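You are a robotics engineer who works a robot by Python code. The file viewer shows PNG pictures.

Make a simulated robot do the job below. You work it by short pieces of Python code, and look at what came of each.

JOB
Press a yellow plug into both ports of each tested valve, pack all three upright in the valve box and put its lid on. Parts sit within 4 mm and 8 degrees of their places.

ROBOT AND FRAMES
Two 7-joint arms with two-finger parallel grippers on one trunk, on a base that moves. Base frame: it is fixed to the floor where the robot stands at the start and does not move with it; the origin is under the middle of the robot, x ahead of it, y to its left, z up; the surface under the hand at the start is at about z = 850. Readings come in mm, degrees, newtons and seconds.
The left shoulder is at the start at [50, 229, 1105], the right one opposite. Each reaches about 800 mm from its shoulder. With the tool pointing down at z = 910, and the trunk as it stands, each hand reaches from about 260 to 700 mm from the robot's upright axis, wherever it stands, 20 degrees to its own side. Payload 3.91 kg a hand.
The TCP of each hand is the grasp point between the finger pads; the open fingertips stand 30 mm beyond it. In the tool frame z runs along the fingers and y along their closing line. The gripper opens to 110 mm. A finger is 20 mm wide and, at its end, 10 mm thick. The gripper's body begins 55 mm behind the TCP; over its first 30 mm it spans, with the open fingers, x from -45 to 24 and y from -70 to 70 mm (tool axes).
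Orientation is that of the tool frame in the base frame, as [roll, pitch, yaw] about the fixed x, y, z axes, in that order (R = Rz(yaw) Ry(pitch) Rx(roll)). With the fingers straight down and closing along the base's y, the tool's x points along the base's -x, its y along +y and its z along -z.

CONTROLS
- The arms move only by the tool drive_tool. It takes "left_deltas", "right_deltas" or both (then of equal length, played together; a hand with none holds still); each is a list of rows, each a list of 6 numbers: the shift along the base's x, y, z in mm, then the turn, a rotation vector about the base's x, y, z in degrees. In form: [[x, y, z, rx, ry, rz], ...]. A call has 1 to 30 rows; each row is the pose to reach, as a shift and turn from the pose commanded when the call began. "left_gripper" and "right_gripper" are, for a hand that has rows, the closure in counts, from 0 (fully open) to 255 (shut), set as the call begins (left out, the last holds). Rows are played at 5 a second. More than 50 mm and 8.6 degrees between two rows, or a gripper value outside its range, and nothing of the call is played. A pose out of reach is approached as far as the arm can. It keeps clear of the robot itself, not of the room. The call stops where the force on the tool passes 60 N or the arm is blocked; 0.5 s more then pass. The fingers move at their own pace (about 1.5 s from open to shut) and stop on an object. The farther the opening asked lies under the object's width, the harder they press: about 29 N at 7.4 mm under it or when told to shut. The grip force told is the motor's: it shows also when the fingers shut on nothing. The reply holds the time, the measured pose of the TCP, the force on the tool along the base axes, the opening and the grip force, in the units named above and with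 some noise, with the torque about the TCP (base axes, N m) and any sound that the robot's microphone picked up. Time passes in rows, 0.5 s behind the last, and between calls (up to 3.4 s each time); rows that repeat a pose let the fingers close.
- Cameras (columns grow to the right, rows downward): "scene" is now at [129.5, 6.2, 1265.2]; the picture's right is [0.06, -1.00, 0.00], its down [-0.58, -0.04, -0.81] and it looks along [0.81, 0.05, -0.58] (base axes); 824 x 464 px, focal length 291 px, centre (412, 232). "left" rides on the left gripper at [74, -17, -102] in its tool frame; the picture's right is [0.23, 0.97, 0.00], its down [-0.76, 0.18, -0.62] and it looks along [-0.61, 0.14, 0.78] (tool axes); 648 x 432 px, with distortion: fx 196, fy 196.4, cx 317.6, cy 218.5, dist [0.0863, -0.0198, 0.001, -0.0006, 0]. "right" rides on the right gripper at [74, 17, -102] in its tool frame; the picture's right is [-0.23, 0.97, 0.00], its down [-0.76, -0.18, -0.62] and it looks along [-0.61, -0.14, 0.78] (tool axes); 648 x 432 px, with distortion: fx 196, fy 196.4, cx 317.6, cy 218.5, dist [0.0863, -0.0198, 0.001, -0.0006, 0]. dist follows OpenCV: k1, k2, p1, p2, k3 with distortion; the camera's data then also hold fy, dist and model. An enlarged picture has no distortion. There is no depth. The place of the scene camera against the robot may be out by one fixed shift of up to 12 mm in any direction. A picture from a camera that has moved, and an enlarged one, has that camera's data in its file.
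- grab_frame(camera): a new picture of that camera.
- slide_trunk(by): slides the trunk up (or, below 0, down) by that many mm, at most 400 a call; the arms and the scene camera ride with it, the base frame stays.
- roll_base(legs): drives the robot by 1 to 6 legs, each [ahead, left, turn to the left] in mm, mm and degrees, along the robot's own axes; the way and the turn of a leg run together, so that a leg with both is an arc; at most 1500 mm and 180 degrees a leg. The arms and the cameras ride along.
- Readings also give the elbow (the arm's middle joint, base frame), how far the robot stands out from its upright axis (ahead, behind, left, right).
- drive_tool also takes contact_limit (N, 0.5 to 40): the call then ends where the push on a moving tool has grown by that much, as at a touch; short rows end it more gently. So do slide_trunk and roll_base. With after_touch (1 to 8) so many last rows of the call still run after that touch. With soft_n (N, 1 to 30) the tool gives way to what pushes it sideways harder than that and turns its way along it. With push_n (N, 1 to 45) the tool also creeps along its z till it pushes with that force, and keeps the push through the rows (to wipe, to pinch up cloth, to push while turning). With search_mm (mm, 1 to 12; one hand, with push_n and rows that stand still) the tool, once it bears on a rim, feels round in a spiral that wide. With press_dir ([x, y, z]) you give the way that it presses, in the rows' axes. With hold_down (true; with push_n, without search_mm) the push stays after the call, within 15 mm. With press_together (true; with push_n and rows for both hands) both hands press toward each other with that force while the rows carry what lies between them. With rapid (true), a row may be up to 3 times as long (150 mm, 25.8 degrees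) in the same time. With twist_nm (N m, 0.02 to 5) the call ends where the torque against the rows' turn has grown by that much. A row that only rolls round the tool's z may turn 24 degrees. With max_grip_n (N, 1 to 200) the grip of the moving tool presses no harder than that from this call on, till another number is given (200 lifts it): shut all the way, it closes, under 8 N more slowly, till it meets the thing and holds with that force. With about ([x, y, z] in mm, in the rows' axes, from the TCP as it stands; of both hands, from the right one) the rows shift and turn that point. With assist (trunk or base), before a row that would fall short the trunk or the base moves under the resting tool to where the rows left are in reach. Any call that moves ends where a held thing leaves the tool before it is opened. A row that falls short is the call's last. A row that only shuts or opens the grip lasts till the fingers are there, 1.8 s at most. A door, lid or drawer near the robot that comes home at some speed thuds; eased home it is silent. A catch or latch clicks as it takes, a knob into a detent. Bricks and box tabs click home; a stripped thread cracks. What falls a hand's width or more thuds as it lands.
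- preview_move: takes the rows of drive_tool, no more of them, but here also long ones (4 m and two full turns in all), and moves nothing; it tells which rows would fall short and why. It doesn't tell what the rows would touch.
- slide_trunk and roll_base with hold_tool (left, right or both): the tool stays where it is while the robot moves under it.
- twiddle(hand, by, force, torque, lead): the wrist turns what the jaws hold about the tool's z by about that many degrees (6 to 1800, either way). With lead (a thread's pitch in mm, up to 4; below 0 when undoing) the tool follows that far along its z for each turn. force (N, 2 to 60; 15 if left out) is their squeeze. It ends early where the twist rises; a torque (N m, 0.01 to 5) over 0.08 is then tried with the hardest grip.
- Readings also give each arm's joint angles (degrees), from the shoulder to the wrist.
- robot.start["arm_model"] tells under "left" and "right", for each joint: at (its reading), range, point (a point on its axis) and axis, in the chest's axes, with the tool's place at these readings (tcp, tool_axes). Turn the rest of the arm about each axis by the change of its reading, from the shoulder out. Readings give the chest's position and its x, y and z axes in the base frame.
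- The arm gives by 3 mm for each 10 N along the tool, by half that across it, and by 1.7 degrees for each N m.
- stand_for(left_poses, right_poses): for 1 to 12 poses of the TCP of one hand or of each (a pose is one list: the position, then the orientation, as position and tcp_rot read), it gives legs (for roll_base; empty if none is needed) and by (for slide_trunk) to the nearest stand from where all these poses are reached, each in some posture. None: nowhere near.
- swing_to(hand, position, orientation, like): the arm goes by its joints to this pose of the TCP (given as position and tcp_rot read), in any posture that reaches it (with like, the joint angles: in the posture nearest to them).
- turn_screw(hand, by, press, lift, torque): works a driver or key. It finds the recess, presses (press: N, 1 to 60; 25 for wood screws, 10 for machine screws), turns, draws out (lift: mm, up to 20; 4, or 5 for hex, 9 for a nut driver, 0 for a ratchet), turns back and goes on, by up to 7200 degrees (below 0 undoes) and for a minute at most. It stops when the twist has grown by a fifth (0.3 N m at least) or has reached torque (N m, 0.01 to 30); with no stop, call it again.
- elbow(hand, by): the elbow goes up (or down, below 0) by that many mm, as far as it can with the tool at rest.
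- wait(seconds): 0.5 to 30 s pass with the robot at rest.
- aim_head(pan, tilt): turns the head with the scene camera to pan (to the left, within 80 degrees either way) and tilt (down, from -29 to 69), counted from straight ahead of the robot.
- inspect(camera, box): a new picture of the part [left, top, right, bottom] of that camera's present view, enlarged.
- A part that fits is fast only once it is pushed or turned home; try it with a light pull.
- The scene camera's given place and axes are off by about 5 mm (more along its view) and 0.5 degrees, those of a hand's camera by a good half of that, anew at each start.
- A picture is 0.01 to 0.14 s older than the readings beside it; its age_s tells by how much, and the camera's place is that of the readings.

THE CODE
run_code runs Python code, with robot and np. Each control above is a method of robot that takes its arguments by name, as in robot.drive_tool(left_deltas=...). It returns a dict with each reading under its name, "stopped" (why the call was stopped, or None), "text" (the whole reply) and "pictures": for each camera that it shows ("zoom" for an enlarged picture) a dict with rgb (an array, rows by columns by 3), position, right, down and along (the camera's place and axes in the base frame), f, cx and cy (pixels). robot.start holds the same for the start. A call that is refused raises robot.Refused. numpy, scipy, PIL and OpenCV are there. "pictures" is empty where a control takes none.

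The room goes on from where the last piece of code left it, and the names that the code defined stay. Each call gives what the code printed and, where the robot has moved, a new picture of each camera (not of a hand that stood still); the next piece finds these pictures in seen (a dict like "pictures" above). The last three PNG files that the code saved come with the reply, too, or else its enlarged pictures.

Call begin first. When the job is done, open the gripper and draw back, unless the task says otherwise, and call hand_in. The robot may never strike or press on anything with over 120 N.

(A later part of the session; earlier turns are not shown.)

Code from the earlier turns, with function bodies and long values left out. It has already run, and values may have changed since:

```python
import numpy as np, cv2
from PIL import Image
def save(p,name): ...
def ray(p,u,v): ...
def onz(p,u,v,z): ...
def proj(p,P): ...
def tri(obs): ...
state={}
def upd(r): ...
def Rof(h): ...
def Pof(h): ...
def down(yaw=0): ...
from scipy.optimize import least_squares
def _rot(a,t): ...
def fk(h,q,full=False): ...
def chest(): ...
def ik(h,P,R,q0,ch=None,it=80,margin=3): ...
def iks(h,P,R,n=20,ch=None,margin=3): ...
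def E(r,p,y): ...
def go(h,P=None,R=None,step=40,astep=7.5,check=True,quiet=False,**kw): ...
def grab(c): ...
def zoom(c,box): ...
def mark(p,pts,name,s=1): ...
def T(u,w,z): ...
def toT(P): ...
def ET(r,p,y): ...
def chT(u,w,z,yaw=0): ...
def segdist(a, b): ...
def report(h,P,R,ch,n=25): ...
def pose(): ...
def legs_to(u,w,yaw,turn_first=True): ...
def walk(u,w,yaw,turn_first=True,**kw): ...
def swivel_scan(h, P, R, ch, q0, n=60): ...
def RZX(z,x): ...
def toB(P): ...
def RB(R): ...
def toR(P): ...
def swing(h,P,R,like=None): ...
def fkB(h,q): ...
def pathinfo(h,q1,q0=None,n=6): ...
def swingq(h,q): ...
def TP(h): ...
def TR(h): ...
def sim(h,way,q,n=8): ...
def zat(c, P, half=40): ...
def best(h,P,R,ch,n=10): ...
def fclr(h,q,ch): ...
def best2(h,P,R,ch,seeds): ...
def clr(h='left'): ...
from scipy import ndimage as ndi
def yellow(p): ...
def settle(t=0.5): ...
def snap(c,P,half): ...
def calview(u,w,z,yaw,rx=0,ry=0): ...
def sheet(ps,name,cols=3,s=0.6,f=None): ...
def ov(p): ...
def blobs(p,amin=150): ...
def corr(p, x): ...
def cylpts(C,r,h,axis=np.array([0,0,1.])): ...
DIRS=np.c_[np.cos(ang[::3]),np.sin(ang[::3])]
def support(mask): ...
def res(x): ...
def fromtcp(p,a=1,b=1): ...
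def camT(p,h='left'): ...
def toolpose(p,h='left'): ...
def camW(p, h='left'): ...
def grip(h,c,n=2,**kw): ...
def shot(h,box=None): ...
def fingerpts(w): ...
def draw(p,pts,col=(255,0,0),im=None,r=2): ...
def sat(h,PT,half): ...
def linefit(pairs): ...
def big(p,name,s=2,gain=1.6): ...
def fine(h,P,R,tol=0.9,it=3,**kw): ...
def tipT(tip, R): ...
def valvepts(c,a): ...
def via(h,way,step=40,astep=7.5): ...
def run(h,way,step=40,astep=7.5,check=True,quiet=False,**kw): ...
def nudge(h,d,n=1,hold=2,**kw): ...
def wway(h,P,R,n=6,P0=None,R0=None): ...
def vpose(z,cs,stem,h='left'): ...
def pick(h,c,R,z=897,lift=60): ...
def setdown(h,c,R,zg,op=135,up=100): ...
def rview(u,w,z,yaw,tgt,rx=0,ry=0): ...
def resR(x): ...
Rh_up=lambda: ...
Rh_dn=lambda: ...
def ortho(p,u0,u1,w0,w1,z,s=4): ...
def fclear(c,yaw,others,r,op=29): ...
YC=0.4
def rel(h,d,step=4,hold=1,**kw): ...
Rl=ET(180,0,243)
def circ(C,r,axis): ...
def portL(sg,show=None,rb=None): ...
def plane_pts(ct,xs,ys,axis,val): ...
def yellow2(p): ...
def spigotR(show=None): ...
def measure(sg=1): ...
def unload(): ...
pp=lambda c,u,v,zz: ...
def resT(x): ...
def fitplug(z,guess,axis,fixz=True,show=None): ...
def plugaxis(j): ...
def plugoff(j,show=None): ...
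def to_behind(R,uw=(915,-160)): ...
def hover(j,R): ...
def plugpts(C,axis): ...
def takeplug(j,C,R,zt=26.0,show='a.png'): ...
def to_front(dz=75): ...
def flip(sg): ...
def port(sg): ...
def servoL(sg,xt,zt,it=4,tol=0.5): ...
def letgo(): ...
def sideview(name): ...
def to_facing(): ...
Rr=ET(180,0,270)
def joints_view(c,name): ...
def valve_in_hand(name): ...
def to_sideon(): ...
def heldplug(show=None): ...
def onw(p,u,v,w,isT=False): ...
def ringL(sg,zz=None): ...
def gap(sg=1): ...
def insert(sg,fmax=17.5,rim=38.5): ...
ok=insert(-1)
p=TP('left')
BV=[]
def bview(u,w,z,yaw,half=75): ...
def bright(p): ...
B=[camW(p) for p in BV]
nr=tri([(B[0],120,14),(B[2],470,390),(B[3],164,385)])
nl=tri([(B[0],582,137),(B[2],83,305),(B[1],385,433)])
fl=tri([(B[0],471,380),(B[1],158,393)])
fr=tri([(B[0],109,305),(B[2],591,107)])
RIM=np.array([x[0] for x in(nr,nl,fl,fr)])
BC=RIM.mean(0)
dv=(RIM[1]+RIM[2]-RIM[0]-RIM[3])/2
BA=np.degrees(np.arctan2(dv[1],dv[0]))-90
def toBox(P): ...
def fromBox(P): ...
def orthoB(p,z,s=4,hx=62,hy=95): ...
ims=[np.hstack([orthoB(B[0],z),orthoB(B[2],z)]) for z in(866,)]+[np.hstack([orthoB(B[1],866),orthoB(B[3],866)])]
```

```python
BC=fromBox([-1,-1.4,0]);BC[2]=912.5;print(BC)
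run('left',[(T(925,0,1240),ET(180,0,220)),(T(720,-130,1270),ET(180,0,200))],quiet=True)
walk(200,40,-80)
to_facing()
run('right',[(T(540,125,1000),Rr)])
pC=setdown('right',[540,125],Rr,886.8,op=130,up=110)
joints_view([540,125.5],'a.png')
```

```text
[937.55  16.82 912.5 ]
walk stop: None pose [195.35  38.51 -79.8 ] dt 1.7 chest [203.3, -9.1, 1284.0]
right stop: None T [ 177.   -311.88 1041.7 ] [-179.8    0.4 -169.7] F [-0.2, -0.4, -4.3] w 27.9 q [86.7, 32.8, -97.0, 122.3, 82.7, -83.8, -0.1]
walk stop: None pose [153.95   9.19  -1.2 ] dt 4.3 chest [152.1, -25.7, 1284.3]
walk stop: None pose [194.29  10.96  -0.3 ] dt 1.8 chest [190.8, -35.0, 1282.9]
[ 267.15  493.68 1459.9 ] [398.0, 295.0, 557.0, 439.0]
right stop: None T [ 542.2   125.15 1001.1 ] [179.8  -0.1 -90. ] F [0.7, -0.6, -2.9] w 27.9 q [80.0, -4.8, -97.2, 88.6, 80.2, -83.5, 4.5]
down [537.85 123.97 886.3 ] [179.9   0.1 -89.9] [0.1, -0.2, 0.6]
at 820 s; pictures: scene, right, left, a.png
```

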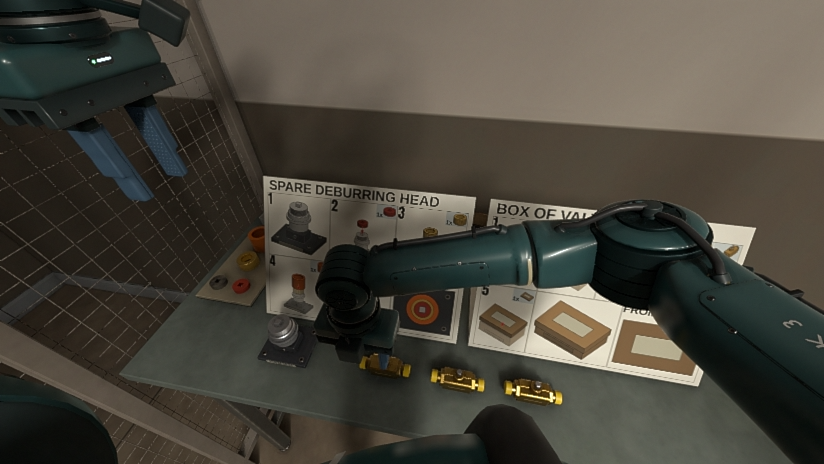

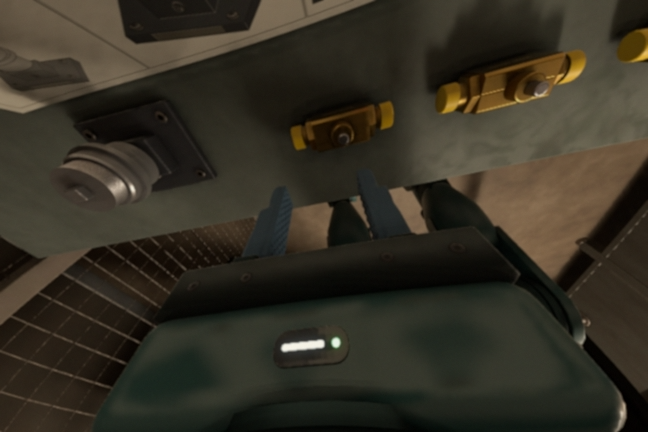

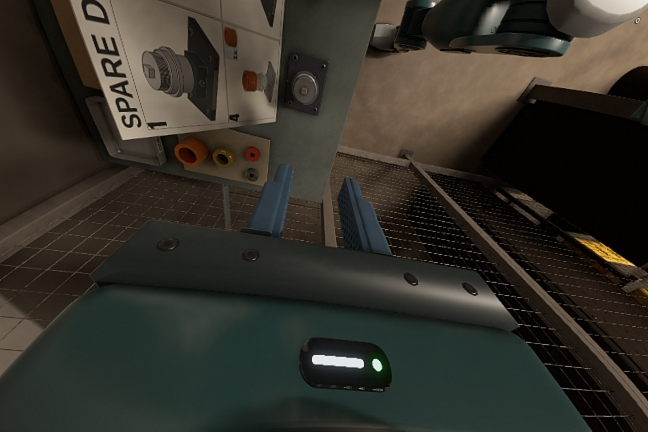

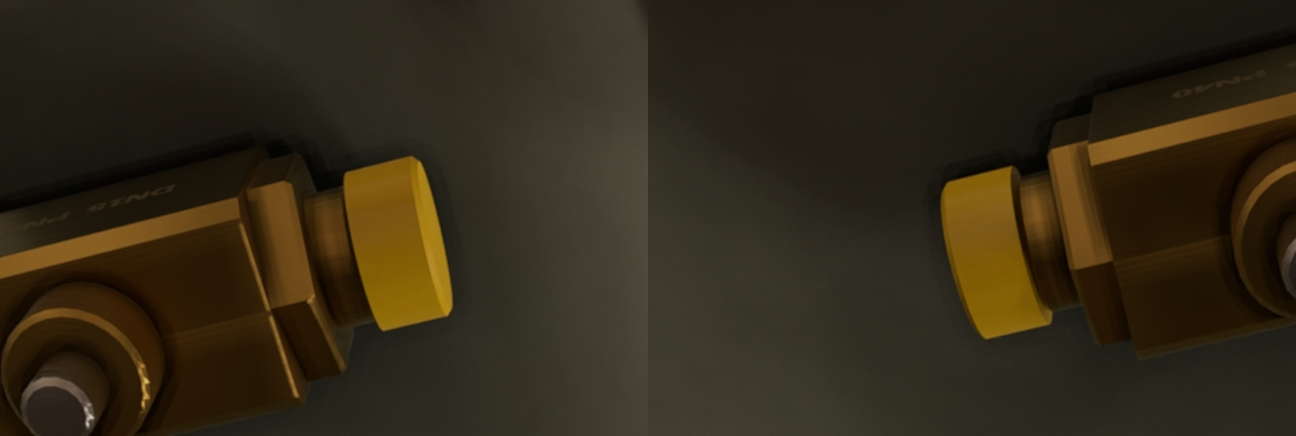

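```python
run('right',[(toB([330,-60,1060]),RB(E(180,0,-40)))],quiet=True)
walk(115,10,0);walk(110,10,-80)
run('right',wway('right',toB([400,-60,1080]),Rh_up()),quiet=True)
walk(110,35,-80);robot.aim_head(pan=50,tilt=40)
Rn=ET(180,0,270)
def overvalve(c):
    run('left',[(T(c[0],c[1]-20,1180),Rn),(T(*c,1060),Rn),(T(*c,975),Rn)],step=35,left_gripper=175);print(toT(state['left_elbow']))
    z=shot('left',[250,80,390,215]);return z
z=overvalve([540,-145]);save(z,'a.png');zv=z
```

```text
walk stop: None pose [115.24   7.92   0.  ] dt 1.7 chest [114.4, -17.2, 1278.6]
walk stop: None pose [110.89  11.79 -80.  ] dt 4.3 chest [111.1, -14.8, 1278.8]
walk stop: None pose [109.87  36.46 -80.2 ] dt 1.1 chest [115.2, 9.8, 1279.5]
left stop: None T [ 542.08 -144.36  975.3 ] [-179.8    0.1  -90. ] F [0.3, -0.3, 0.3] w 34.5 q [2.5, 106.2, -39.8, 132.0, -103.4, 51.9, 30.5]
[ 644.82   65.81 1354.7 ]
at 840 s; pictures: scene, right, left, a.png
```

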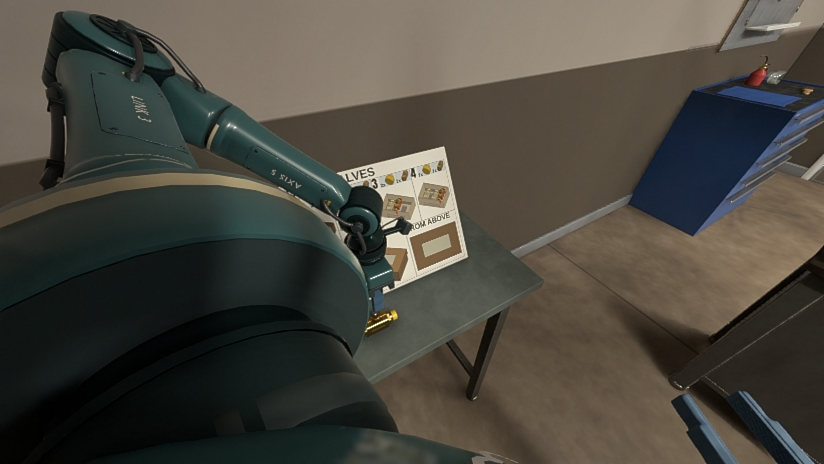

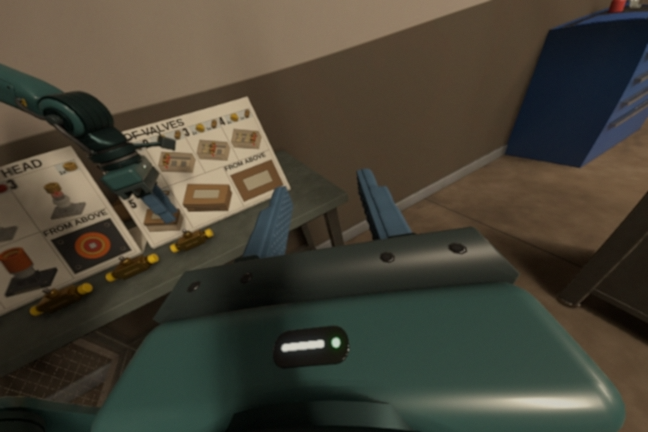

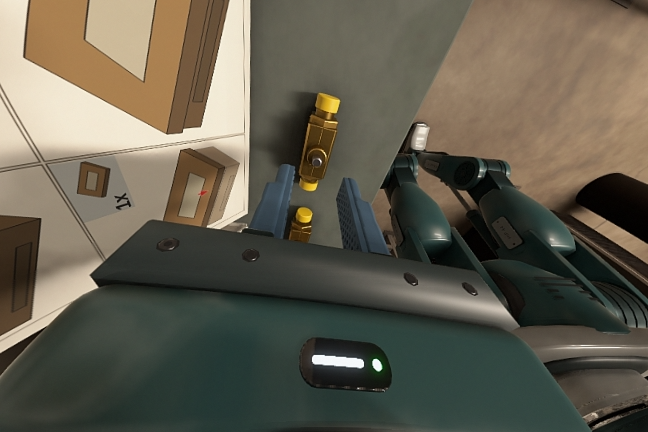

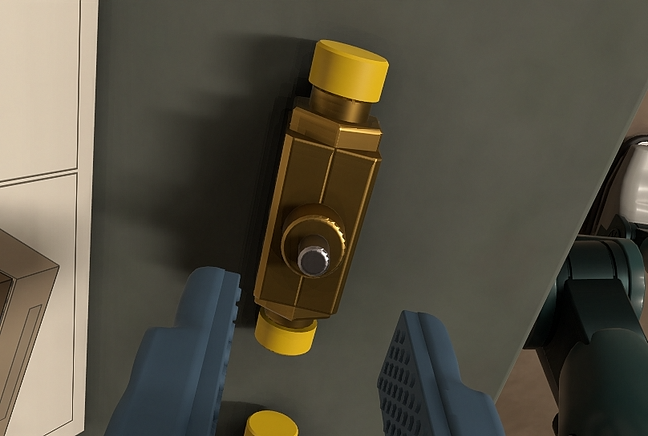

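```python
def yellow3(p):
    im=ndi.gaussian_filter(np.asarray(p['rgb']).astype(float),(.8,.8,0));r,g,b=im[...,0],im[...,1],im[...,2]
    m=(r>40)&(b<0.3*r)&(g>0.69*r)&(g<0.95*r)
    return ndi.binary_fill_holes(ndi.binary_opening(m,iterations=4))
def vmodel(x,zc,sgs=(1,-1)):
    Rz=E(0,x[3] if len(x)>3 else 0,x[2]);ax=Rz.apply([1,0,0]);c=np.array([x[0],x[1],zc])
    return [plugpts(c+s*42.2*ax,s*ax) for s in sgs],c,Rz
def vwire(x,zc,up=-1):
    pl,c,Rz=vmodel(x,zc);pts=[c+Rz.apply([a,b,up*16.1]) for a in(-24.7,24.7) for b in(-12,12)]+[c+Rz.apply([0,0,up*36.7])]
    return pl,pts
def fitvalve(z,ct,x0,zc,show=None,sgs=(1,-1),up=-1):
    m=yellow3(z);lab,n=ndi.label(m);S=[]
    pl,c,Rz=vmodel(x0,zc,sgs)
    for P in pl:
        uv=proj(ct,P.mean(0));cs=ndi.center_of_mass(m,lab,range(1,n+1));ar=ndi.sum(m,lab,range(1,n+1))
        i=min([i for i in range(n) if ar[i]>500],key=lambda i:np.hypot(cs[i][1]-uv[0],cs[i][0]-uv[1]))
        out=proj(ct,P.mean(0)+(P.mean(0)-c)*.1)-uv;out/=np.linalg.norm(out)
        S.append((support(lab==i+1),DIRS@out>-0.25))
    def f(x):
        pl=vmodel(x,zc,sgs)[0];return np.concatenate([((proj(ct,P)@DIRS.T).max(0)-s)[k] for P,(s,k) in zip(pl,S)])
    s_=least_squares(f,x0,loss='soft_l1',f_scale=1);x=s_.x
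    if show:
        pl,pts=vwire(x,zc,up);im=draw(ct,np.vstack([P[::4] for P in pl]),r=1);Image.fromarray(draw(ct,pts,(0,255,255),im)).save(show)
    return x,f(x).std()
def valve_under(z,c,show=None):
    P,R=toolpose(z);g=R.inv().apply(T(c[0],c[1],867.3)-P)
    x,e=fitvalve(z,camT(z),[g[0],g[1],0],g[2],show);print('valve in tool',x,'z %.1f'%g[2],'res %.1f'%e,'expected',g);return x,g[2],R
x,zc,R=valve_under(zv,[540,-145],'a.png')
```

```text
valve in tool [-1.39  1.31  0.8 ] z 107.4 res 0.7 expected [  0.2    2.1  107.39]
at 840 s; pictures: a.png
```

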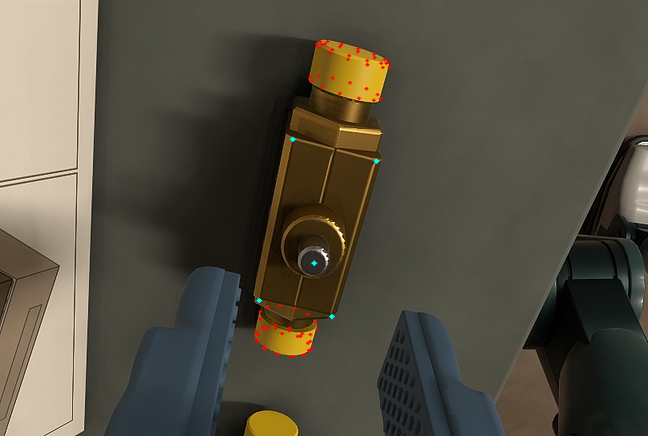

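```python
def relr(h,d,rv,step=4,hold=1,**kw):
    d=np.array(d,float);rv=np.array(rv,float);n=max(1,int(np.ceil(np.linalg.norm(d)/step)))
    rows=[[float(v) for v in np.r_[d*i/n,rv*i/n]] for i in range(1,n+1)];rows+=[rows[-1]]*hold
    return upd(robot.drive_tool(**{h+'_deltas':rows},**kw))
ZN=47.9
def neckpick(c,x,zc,R):
    r=relr('left',R.apply([x[0],x[1]-YC,zc-62]),R.apply([0,0,x[2]]),step=5,contact_limit=5);assert not r['stopped']
    z=shot('left',[250,85,390,225]);x,zc,R=valve_under(z,c,'a.png')
    r=relr('left',R.apply([x[0],x[1]-YC,zc-ZN]),R.apply([0,0,x[2]]),step=2,hold=2,contact_limit=4);print(r['stopped'],TP('left'),state['left_wrist_force'])
    z=shot('left',[250,85,390,225]);x,zc,R=valve_under(z,c,'a.png')
    if abs(x[1]-YC)>1 or abs(x[0])>2 or abs(zc-ZN)>1.3:
        r=relr('left',R.apply([x[0],x[1]-YC,zc-ZN]),[0,0,0],step=1,hold=2,contact_limit=4)
        z=shot('left',[250,85,390,225]);x,zc,R=valve_under(z,c,'a.png')
    grip('left',255,n=8,max_grip_n=7);grip('left',255,n=3,max_grip_n=200);print(state['left_width'],state['left_grasp_force'],state['left_wrist_force'])
    assert 15<state['left_width']<20
    rel('left',[0,0,25],step=5);settle(1);print('lifted',state['left_wrist_force'],state['left_width'])
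    z=shot('left',[250,85,390,225]);xh,e=fitvalve(z,camT(z),[0,YC,0],zc,'b.png');print('in hand',xh,zc,e);return xh,zc
xh,zh_=neckpick([540,-145],x,zc,R)
```

```text
valve in tool [-0.38 -0.88 -0.29] z 65.1 res 0.8 expected [ 2.03  0.34 65.06]
None [ 541.48 -144.    914.9 ] [-1.2, -0.3, -0.2]
valve in tool [-0.42  0.76  0.24] z 47.8 res 0.9 expected [ 1.25  0.87 47.83]
18.3 26.1 [1.0, -0.7, 3.6]
lifted [-0.4, -0.2, -4.1] 18.3
in hand [-0.43  1.02 -0.5 ] 47.834343415984456 6.483842082034257
at 852 s; pictures: scene, right, left, a.png, b.png
```

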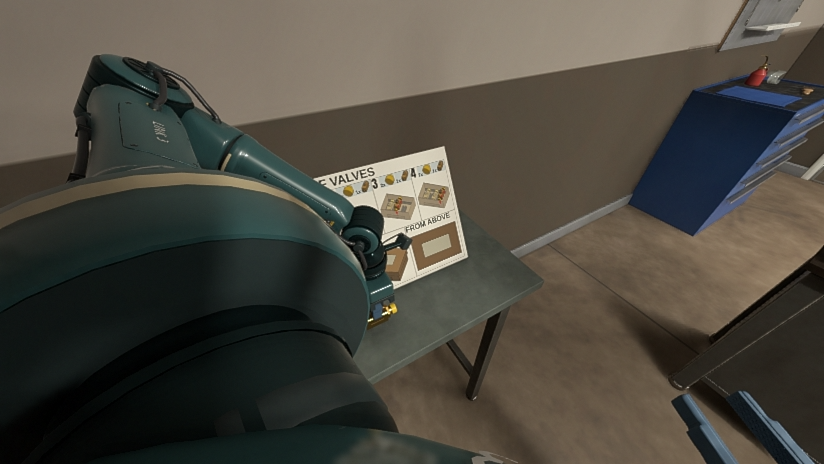

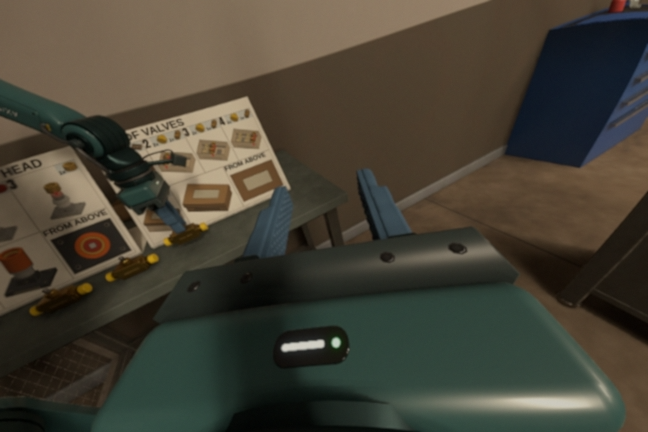

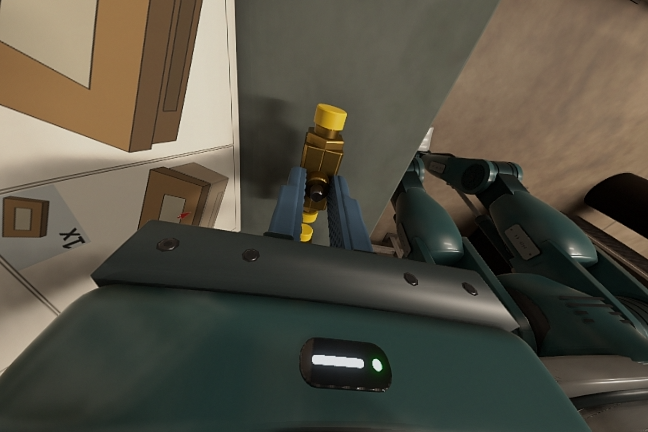

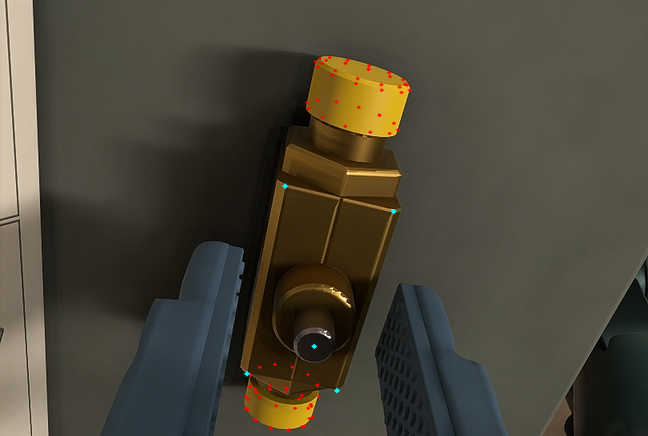

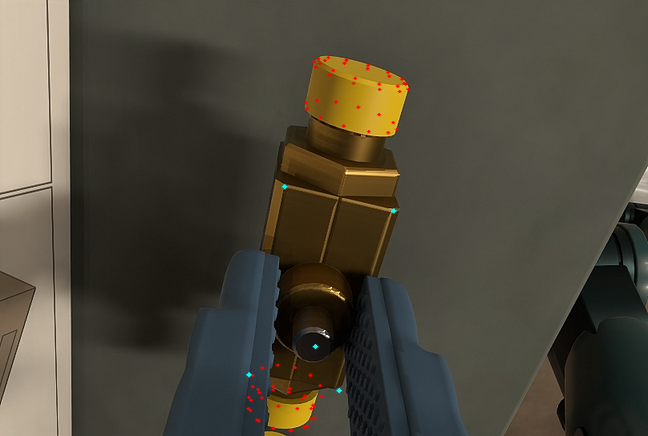

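```python
def inhand(zc,show='b.png'):
    z=shot('left',[250,85,390,225]);ct=camT(z);m=yellow3(z);lab,n=ndi.label(m)
    uv=proj(ct,[42,0,zc]);cs=ndi.center_of_mass(m,lab,range(1,n+1));ar=ndi.sum(m,lab,range(1,n+1))
    i=min([i for i in range(n) if ar[i]>1500],key=lambda i:np.hypot(cs[i][1]-uv[0],cs[i][0]-uv[1]));S=support(lab==i+1)
    f=lambda x:(proj(ct,vmodel([x[0],YC,x[1]],zc,(1,))[0][0])@DIRS.T).max(0)-S
    s_=least_squares(f,[0,0.],loss='soft_l1');x=np.array([s_.x[0],YC,s_.x[1]])
    pl,pts=vwire(x,zc);im=draw(ct,pl[0][::4],r=1);Image.fromarray(draw(ct,pts,(0,255,255),im)).save(show);print('in hand',x,'res %.1f'%f(s_.x).std());return x
def boxwire():
    pts=[]
    for s in(-54.2,0,54.2):
        for d in(-1,1): pts+=[[x,s+d*18,869.3] for x in(-24,-12,0,12,24)]
    for x in(-55,55): pts+=[[x,y,912.5] for y in np.linspace(-87.5,87.5,9)]
    for y in(-87.5,87.5): pts+=[[x,y,912.5] for x in np.linspace(-55,55,7)]
    return fromBox(np.array(pts))
def slotpose(ys,xh,zaxis,zc):
    Rv=ET(180,0,180+BA);Rtool=Rv*E(0,0,xh[2]).inv()
    return T(*fromBox([0,ys,zaxis]))-Rtool.apply([xh[0],xh[1],zc]),Rtool
def to_box(ys,zc):
    p=TP('left');run('left',[(T(p[0],p[1],1080),Rn),(T(p[0]+20,p[1]-20,1250),ET(180,0,240))],step=30,quiet=True)
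    walk(243,BC[1]+ys+100,-80)
    c=fromBox([0,ys,0])
    run('left',[(T(c[0]-15,c[1],1250),ET(180,0,185))],step=30,quiet=True);xh=inhand(zc)
    P,Rt_=slotpose(ys,xh,940,zc)
    run('left',[(P+[0,0,120],Rt_),(P,Rt_)],step=25,quiet=True);print(fine('left',P,Rt_),clr(),state['left_joint angles']);return xh
xh=to_box(54.2,zh_)
def boxshot(name='a.png'):
    z=shot('left',[170,40,470,240]);w=camW(z);im=draw(w,boxwire(),im=bright(z));Image.fromarray(cv2.resize(im,None,fx=1.7,fy=1.7,interpolation=cv2.INTER_CUBIC)).save(name);return z
z=boxshot()
```

```text
walk stop: None pose [240.63 167.74 -80.5 ] dt 2.0 chest [270.5, 105.2, 1279.6]
in hand [-0.63  0.4   0.03] res 1.2
[-0.03  2.03  0.07] (160, array([ 763.69,  256.9 , 1326.08])) [48.7, 106.4, -84.1, 80.2, -71.1, 58.9, -143.0]
at 865 s; pictures: scene, right, left, b.png, a.png
```

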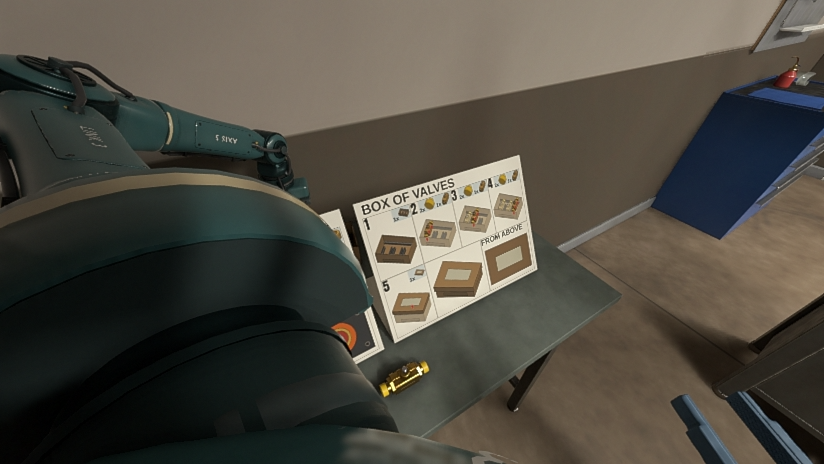

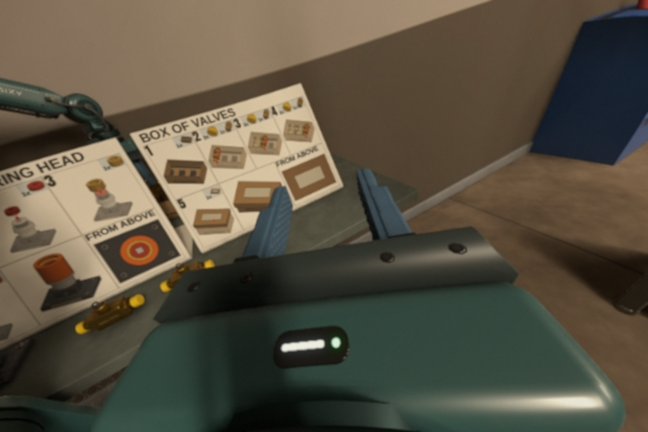

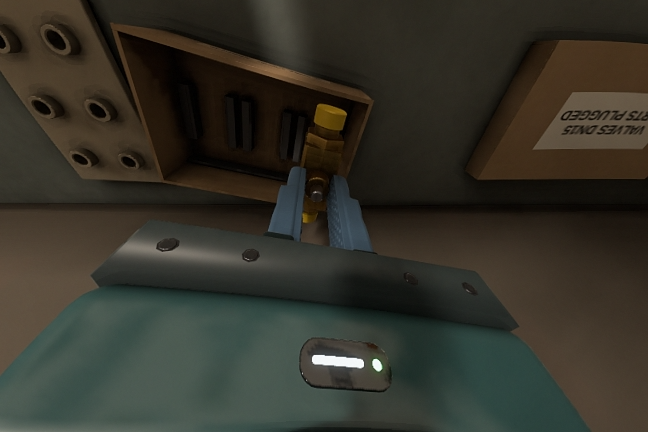

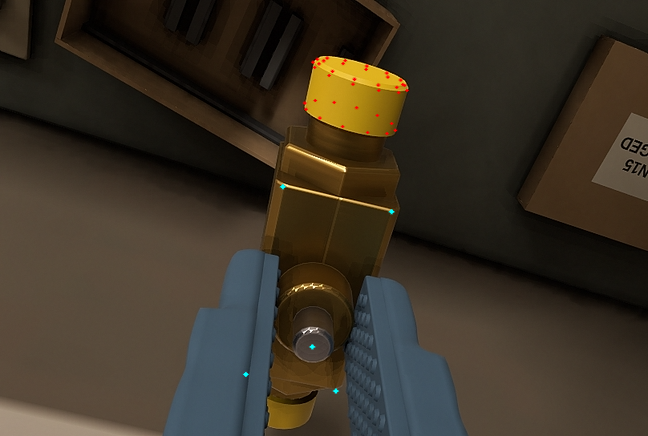

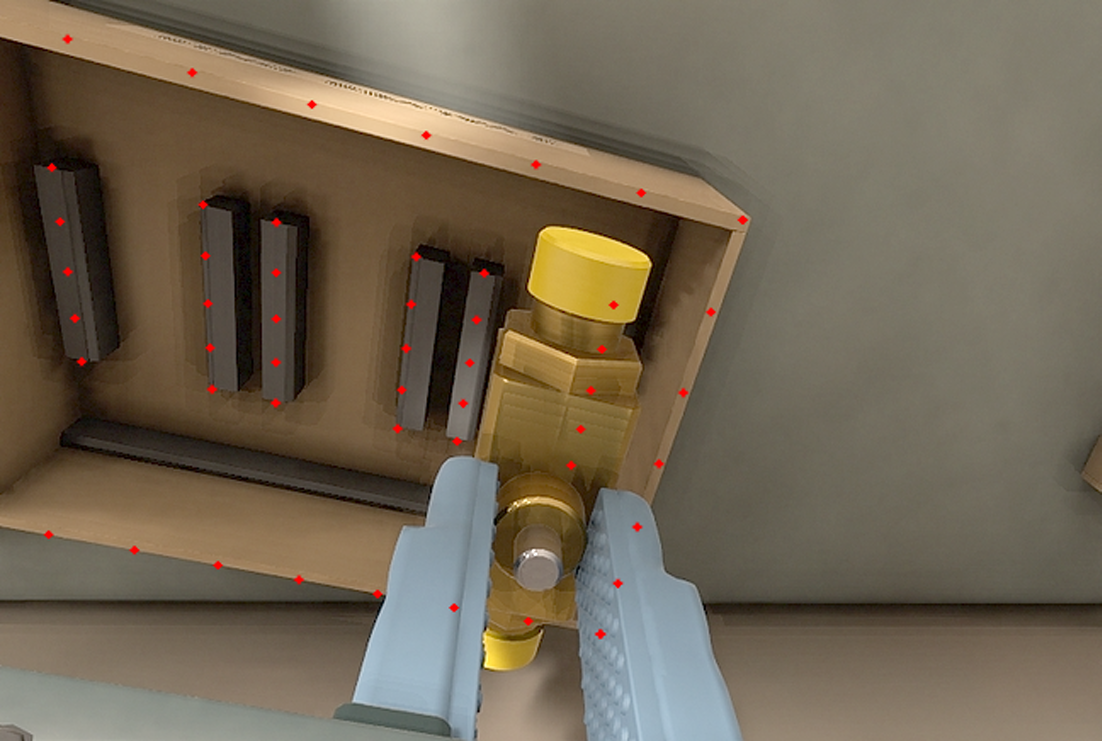

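```python
def valve_box(xh,zc):
    P=Pof('left')+Rof('left').apply([xh[0],xh[1],zc]);return toBox(toT(P))
def lower_in(ys,xh,zc):
    P,Rt_=slotpose(ys,xh,898,zc)
    r=run('left',[(P,Rt_)],step=5,contact_limit=4,quiet=True);assert not r['stopped'],r['stopped']
    print(fine('left',P,Rt_,contact_limit=4),clr());boxshot('a.png')
    for i in range(24):
        v=valve_box(xh,zc);e=np.clip(np.array([0,ys])-v[:2],-1.5,1.5)*0.35
        d=T(*E(0,0,BA).apply([e[0],e[1],0]))+[0,0,-2.0]
        r=nudge('left',d,hold=2);f=state['left_wrist_force'];v=valve_box(xh,zc)
        print(v,f)
        if f[2]>2.0 or np.hypot(*f[:2])>6 or r['stopped']:break
    return v
v=lower_in(54.2,xh,zh_);z=boxshot('b.png')
```

```text
[ 1.93  0.76 -0.53] (141, array([ 771.56,  239.12, 1309.55]))
[  0.33  54.12 895.37] [0.0, -0.1, -4.2]
[ -0.51  55.38 895.37] [0.1, 0.7, -4.8]
[  0.77  54.34 892.07] [-0.4, 0.1, -3.8]
[ -0.12  54.57 890.07] [-0.8, -0.5, -4.0]
[  0.11  54.79 888.87] [0.7, -0.2, -3.2]
[  0.46  54.07 887.07] [-0.3, 0.9, -4.1]
[  0.15  54.03 884.87] [-0.4, 0.2, -3.4]
[  0.33  54.34 882.27] [0.0, 0.1, -4.0]
[  0.56  55.37 881.47] [0.0, 0.6, -4.7]
[  0.54  53.22 877.67] [-0.1, 0.7, -3.9]
[  0.24  54.52 876.57] [-0.3, -0.4, -3.7]
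[ -0.43  54.53 874.07] [-0.3, -0.6, -3.6]
[  0.15  54.25 873.97] [0.4, -0.9, -3.9]
[ -0.89  53.64 871.87] [0.8, -0.1, -4.7]
[ -0.51  56.05 870.07] [-0.3, -0.9, -1.2]
[ -0.52  55.78 870.07] [0.0, 1.2, 2.5]
at 882 s; pictures: scene, right, left, a.png, b.png
```

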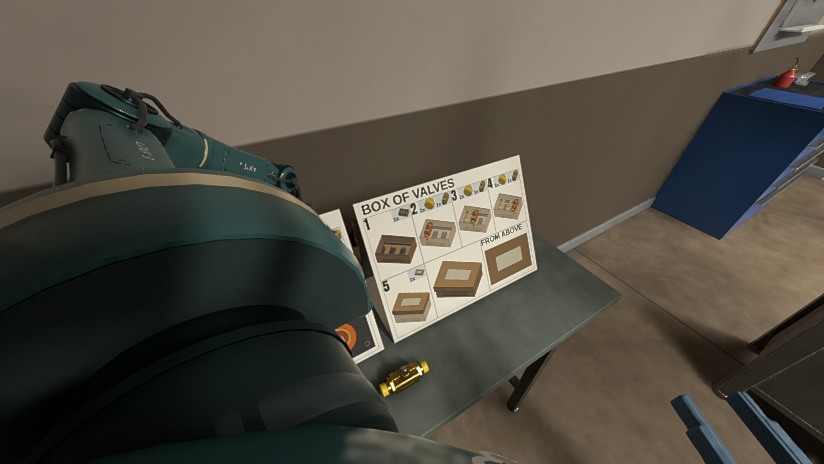

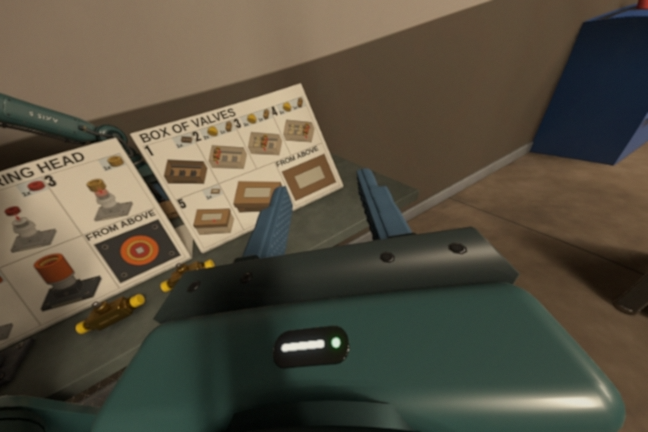

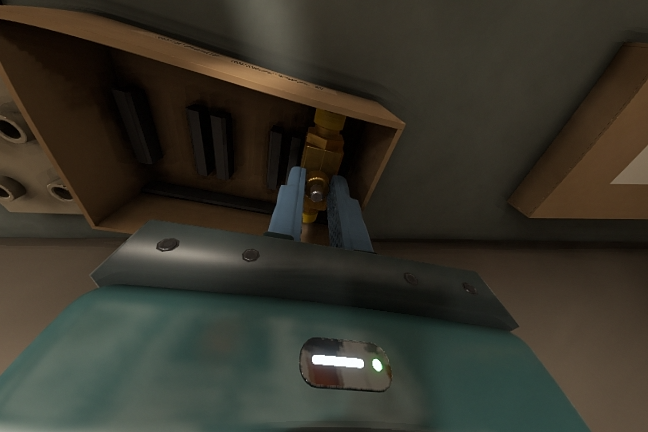

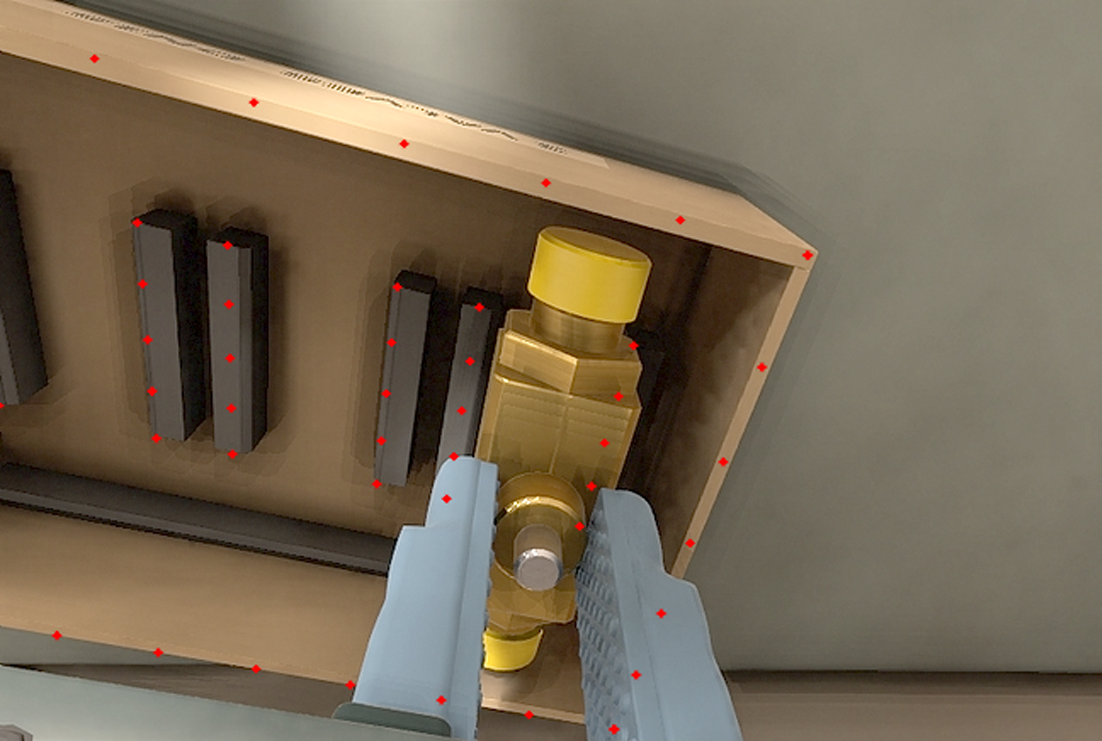

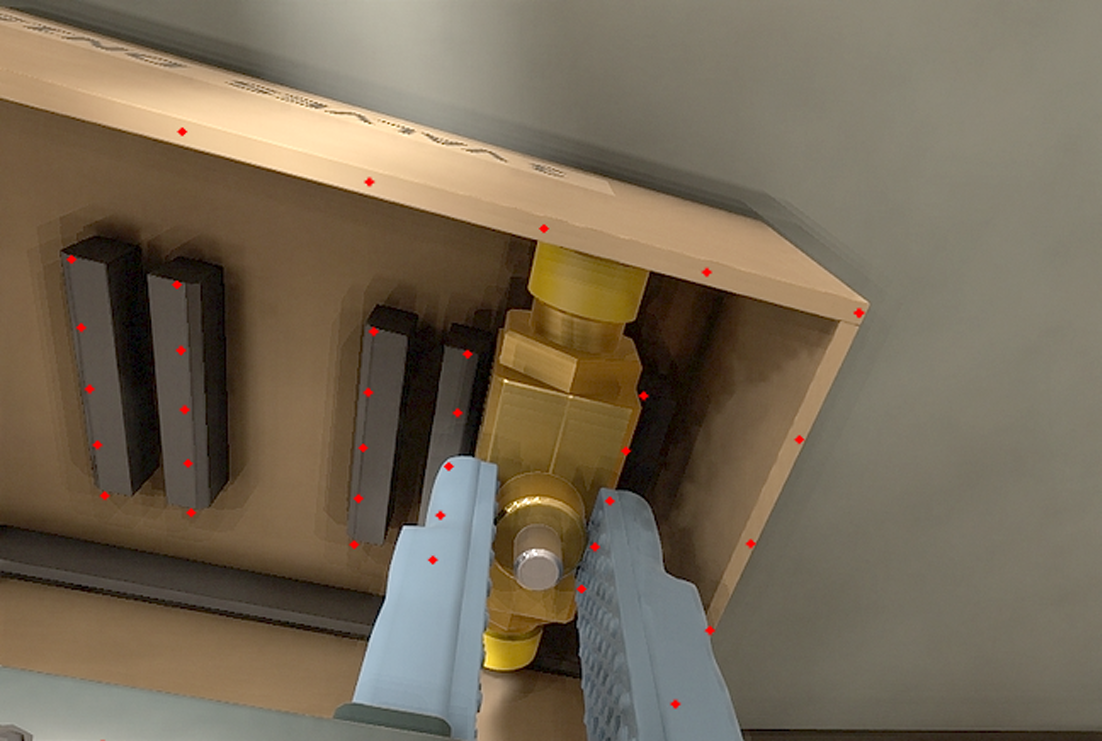

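```python
def release_in_box():
    nudge('left',[0,0,0.8],hold=2);grip('left',197,n=4);print(state['left_width'],state['left_wrist_force'])
    r=rel('left',[0,0,40],step=4,contact_limit=5);print(r['stopped'])
    rel('left',[0,0,70],step=25)
    run('left',[(T(*fromBox([15,10,1050])),ET(180,0,180+BA))],quiet=True)
    return boxshot('a.png')
z=release_in_box()
```

```text
24.4 [-0.5, 1.6, 0.2]
None
at 890 s; pictures: scene, right, left, a.png
```

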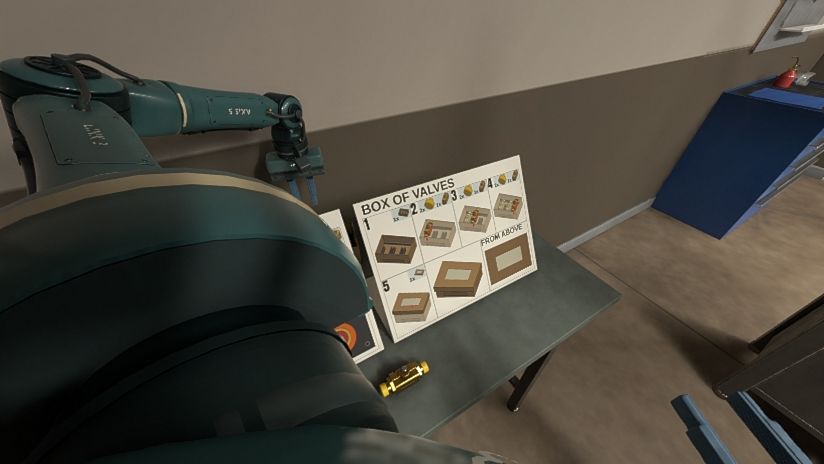

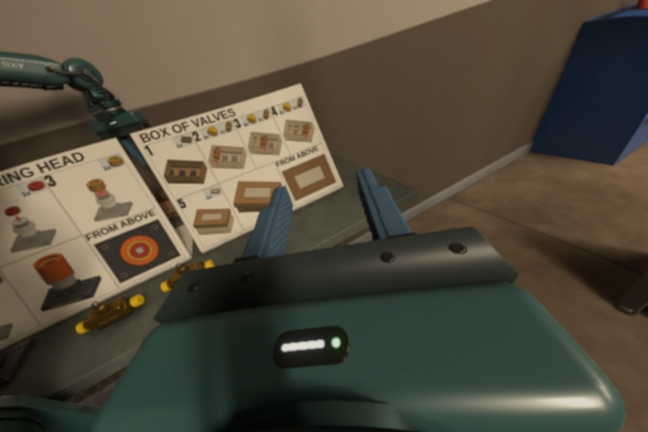

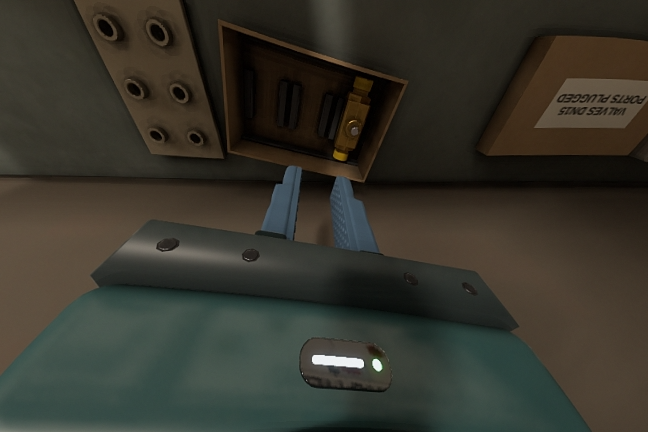

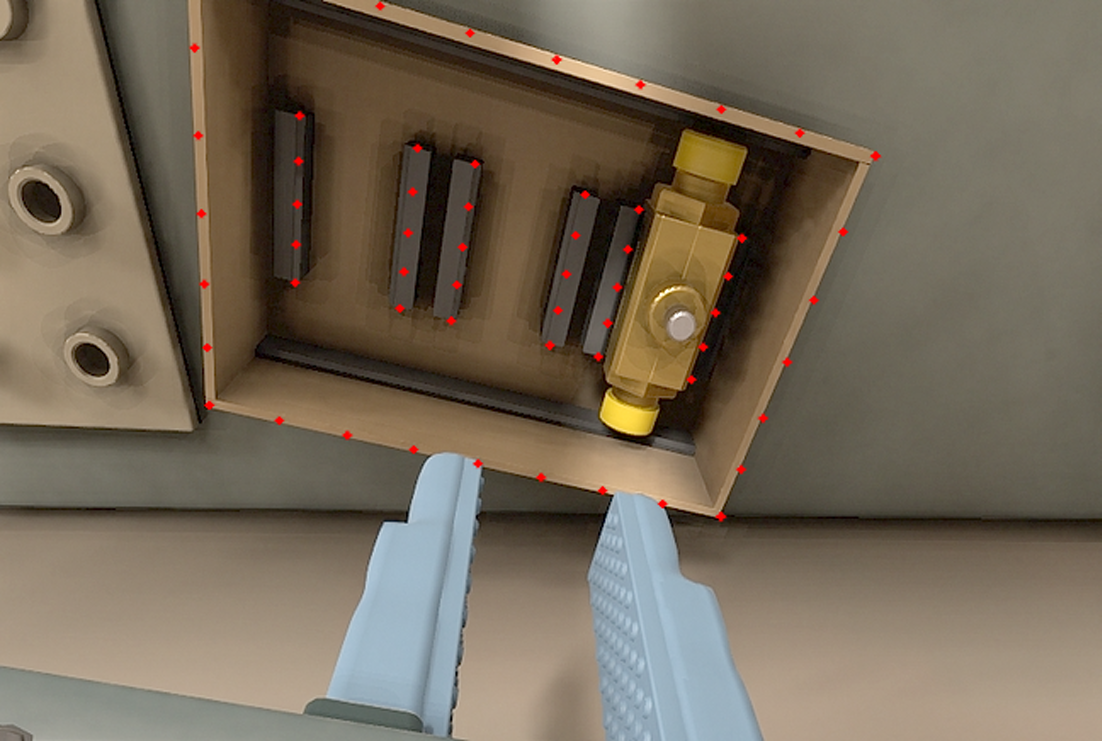

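```python
def back_for(c):
    p=TP('left');run('left',[(T(925,p[1],1250),ET(180,0,200))],step=35,quiet=True)
    run('left',[(toB([230,420,1250]),ET(180,0,260))],step=35,quiet=True)
    walk(110,c[1]+178,-80)
    z=overvalve(c);x,zc,R=valve_under(z,c,'a.png');return x,zc,R
cB=[537.3,-10.8]
x,zc,R=back_for(cB)
xh,zh_=neckpick(cB,x,zc,R)
```

```text
walk stop: None pose [113.03 166.57 -80.6 ] dt 2.0 chest [147.7, 136.0, 1281.9]
left stop: None T [537.05 -11.53 976.8 ] [179.9  -0.1 -90.1] F [0.0, 0.1, 0.6] w 34.4 q [9.0, 105.4, -46.0, 133.1, -104.6, 53.1, 30.9]
[ 644.43  201.95 1348.6 ]
valve in tool [0.27 0.38 0.75] z 109.7 res 0.6 expected [ -0.45  -0.84 109.73]
valve in tool [-0.27 -0.8   0.13] z 61.9 res 0.8 expected [-0.13 -1.95 61.93]
None [537.66 -10.24 915.2 ] [0.2, -0.1, 0.0]
valve in tool [ 0.15  0.88 -0.38] z 48.3 res 0.7 expected [ 0.04  0.22 48.34]
18.4 25.6 [-0.1, 0.1, 0.0]
lifted [1.2, -0.3, -4.5] 18.4
in hand [ 0.19  0.92 -1.1 ] 48.34077265358187 6.127671635761474
at 911 s; pictures: scene, right, left, a.png, b.png
```

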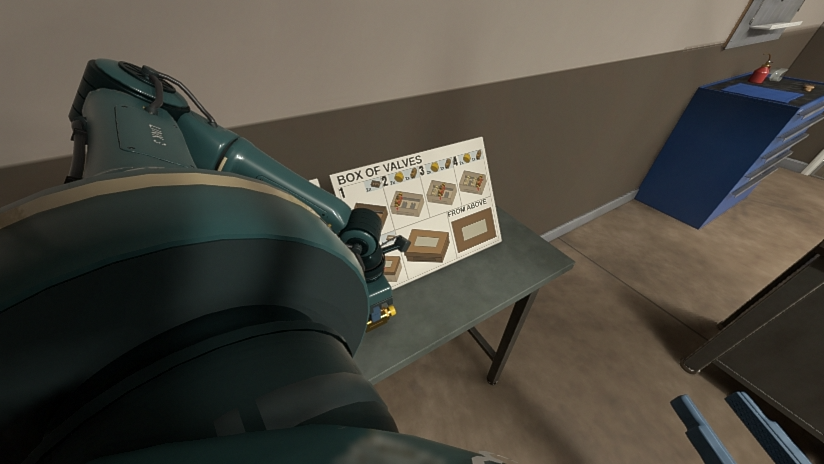

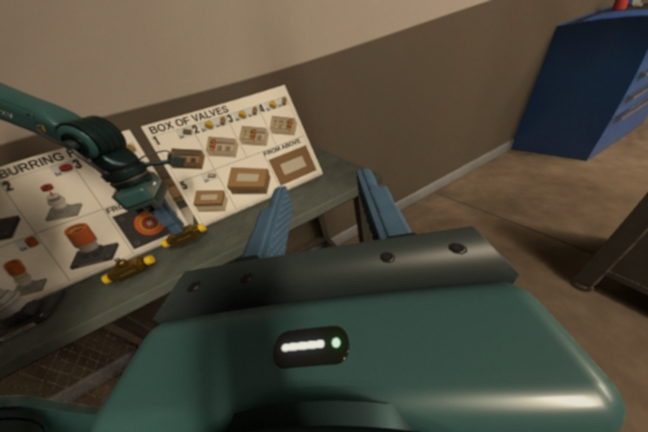

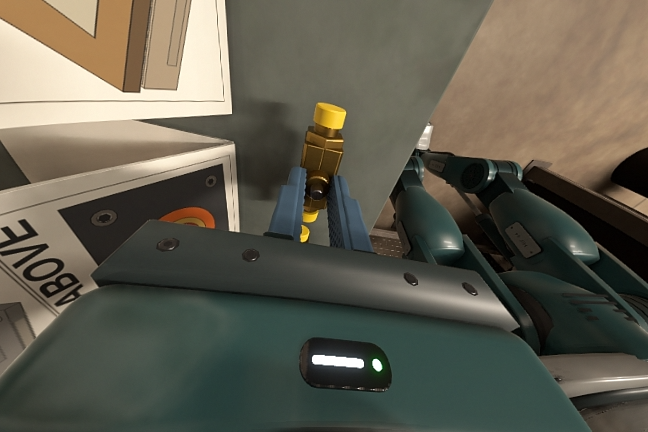

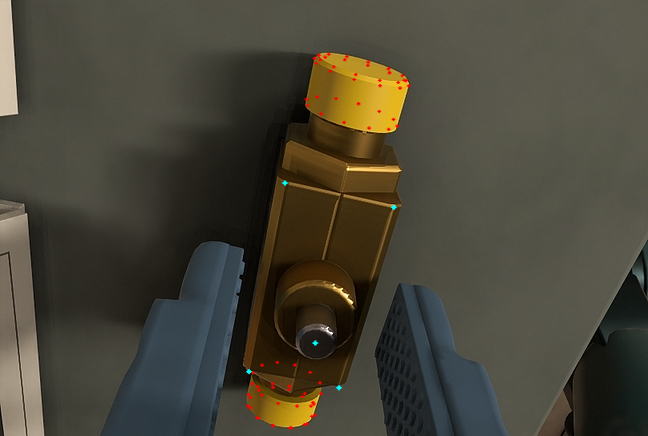

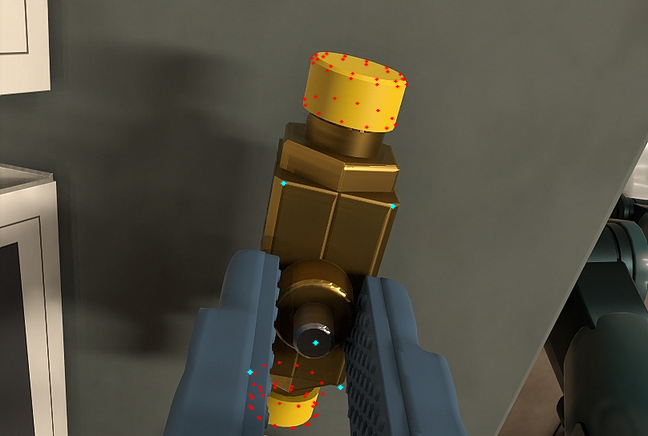

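```python
xh=to_box(0,zh_)
v=lower_in(0,xh,zh_)
if v[2]<872.5: z=release_in_box()
else: z=boxshot('a.png')
```

```text
walk stop: None pose [236.15 115.15 -80.2 ] dt 2.1 chest [258.9, 57.7, 1280.8]
in hand [-0.13  0.4  -0.65] res 1.4
[-2.14 -0.12  0.86] (155, array([ 762.32,  212.54, 1329.3 ])) [49.4, 107.0, -84.0, 83.9, -73.6, 58.7, -139.9]
[ 0.5  -2.45  1.26] (137, array([ 771.03,  193.26, 1311.81]))
[  0.38  -0.73 896.46] [0.4, 0.4, -3.6]
[ -1.37  -1.7  893.56] [-0.7, 0.3, -4.6]
[ -1.16   0.44 890.96] [0.7, -0.4, -4.7]
[  0.22   0.12 890.86] [0.6, 0.8, -4.4]
[ -0.19  -0.41 890.06] [0.3, 0.4, -4.6]
[ -0.41  -0.64 887.16] [0.4, 0.9, -5.0]
[ -0.63   0.04 884.66] [0.5, -0.4, -4.8]
[  0.26   0.4  882.06] [-0.8, -1.6, -4.2]
[  0.68   1.43 878.86] [-0.5, -1.8, -4.3]
[ -0.58   0.67 877.66] [-0.9, -1.1, -3.6]
[ -0.33  -0.72 877.06] [-0.2, -0.4, -4.8]
[ -0.99   0.22 872.96] [-0.1, 0.1, -4.2]
[  0.19   1.91 873.56] [0.1, -0.7, -4.7]
[  0.52  -0.82 868.76] [0.5, -0.7, -4.7]
[ -0.23   0.49 870.36] [0.9, -0.7, 0.2]
[ -0.23   0.44 870.36] [-1.0, 0.7, 5.7]
24.4 [0.0, 0.4, 0.0]
None
at 949 s; pictures: scene, right, left, b.png, a.png
```

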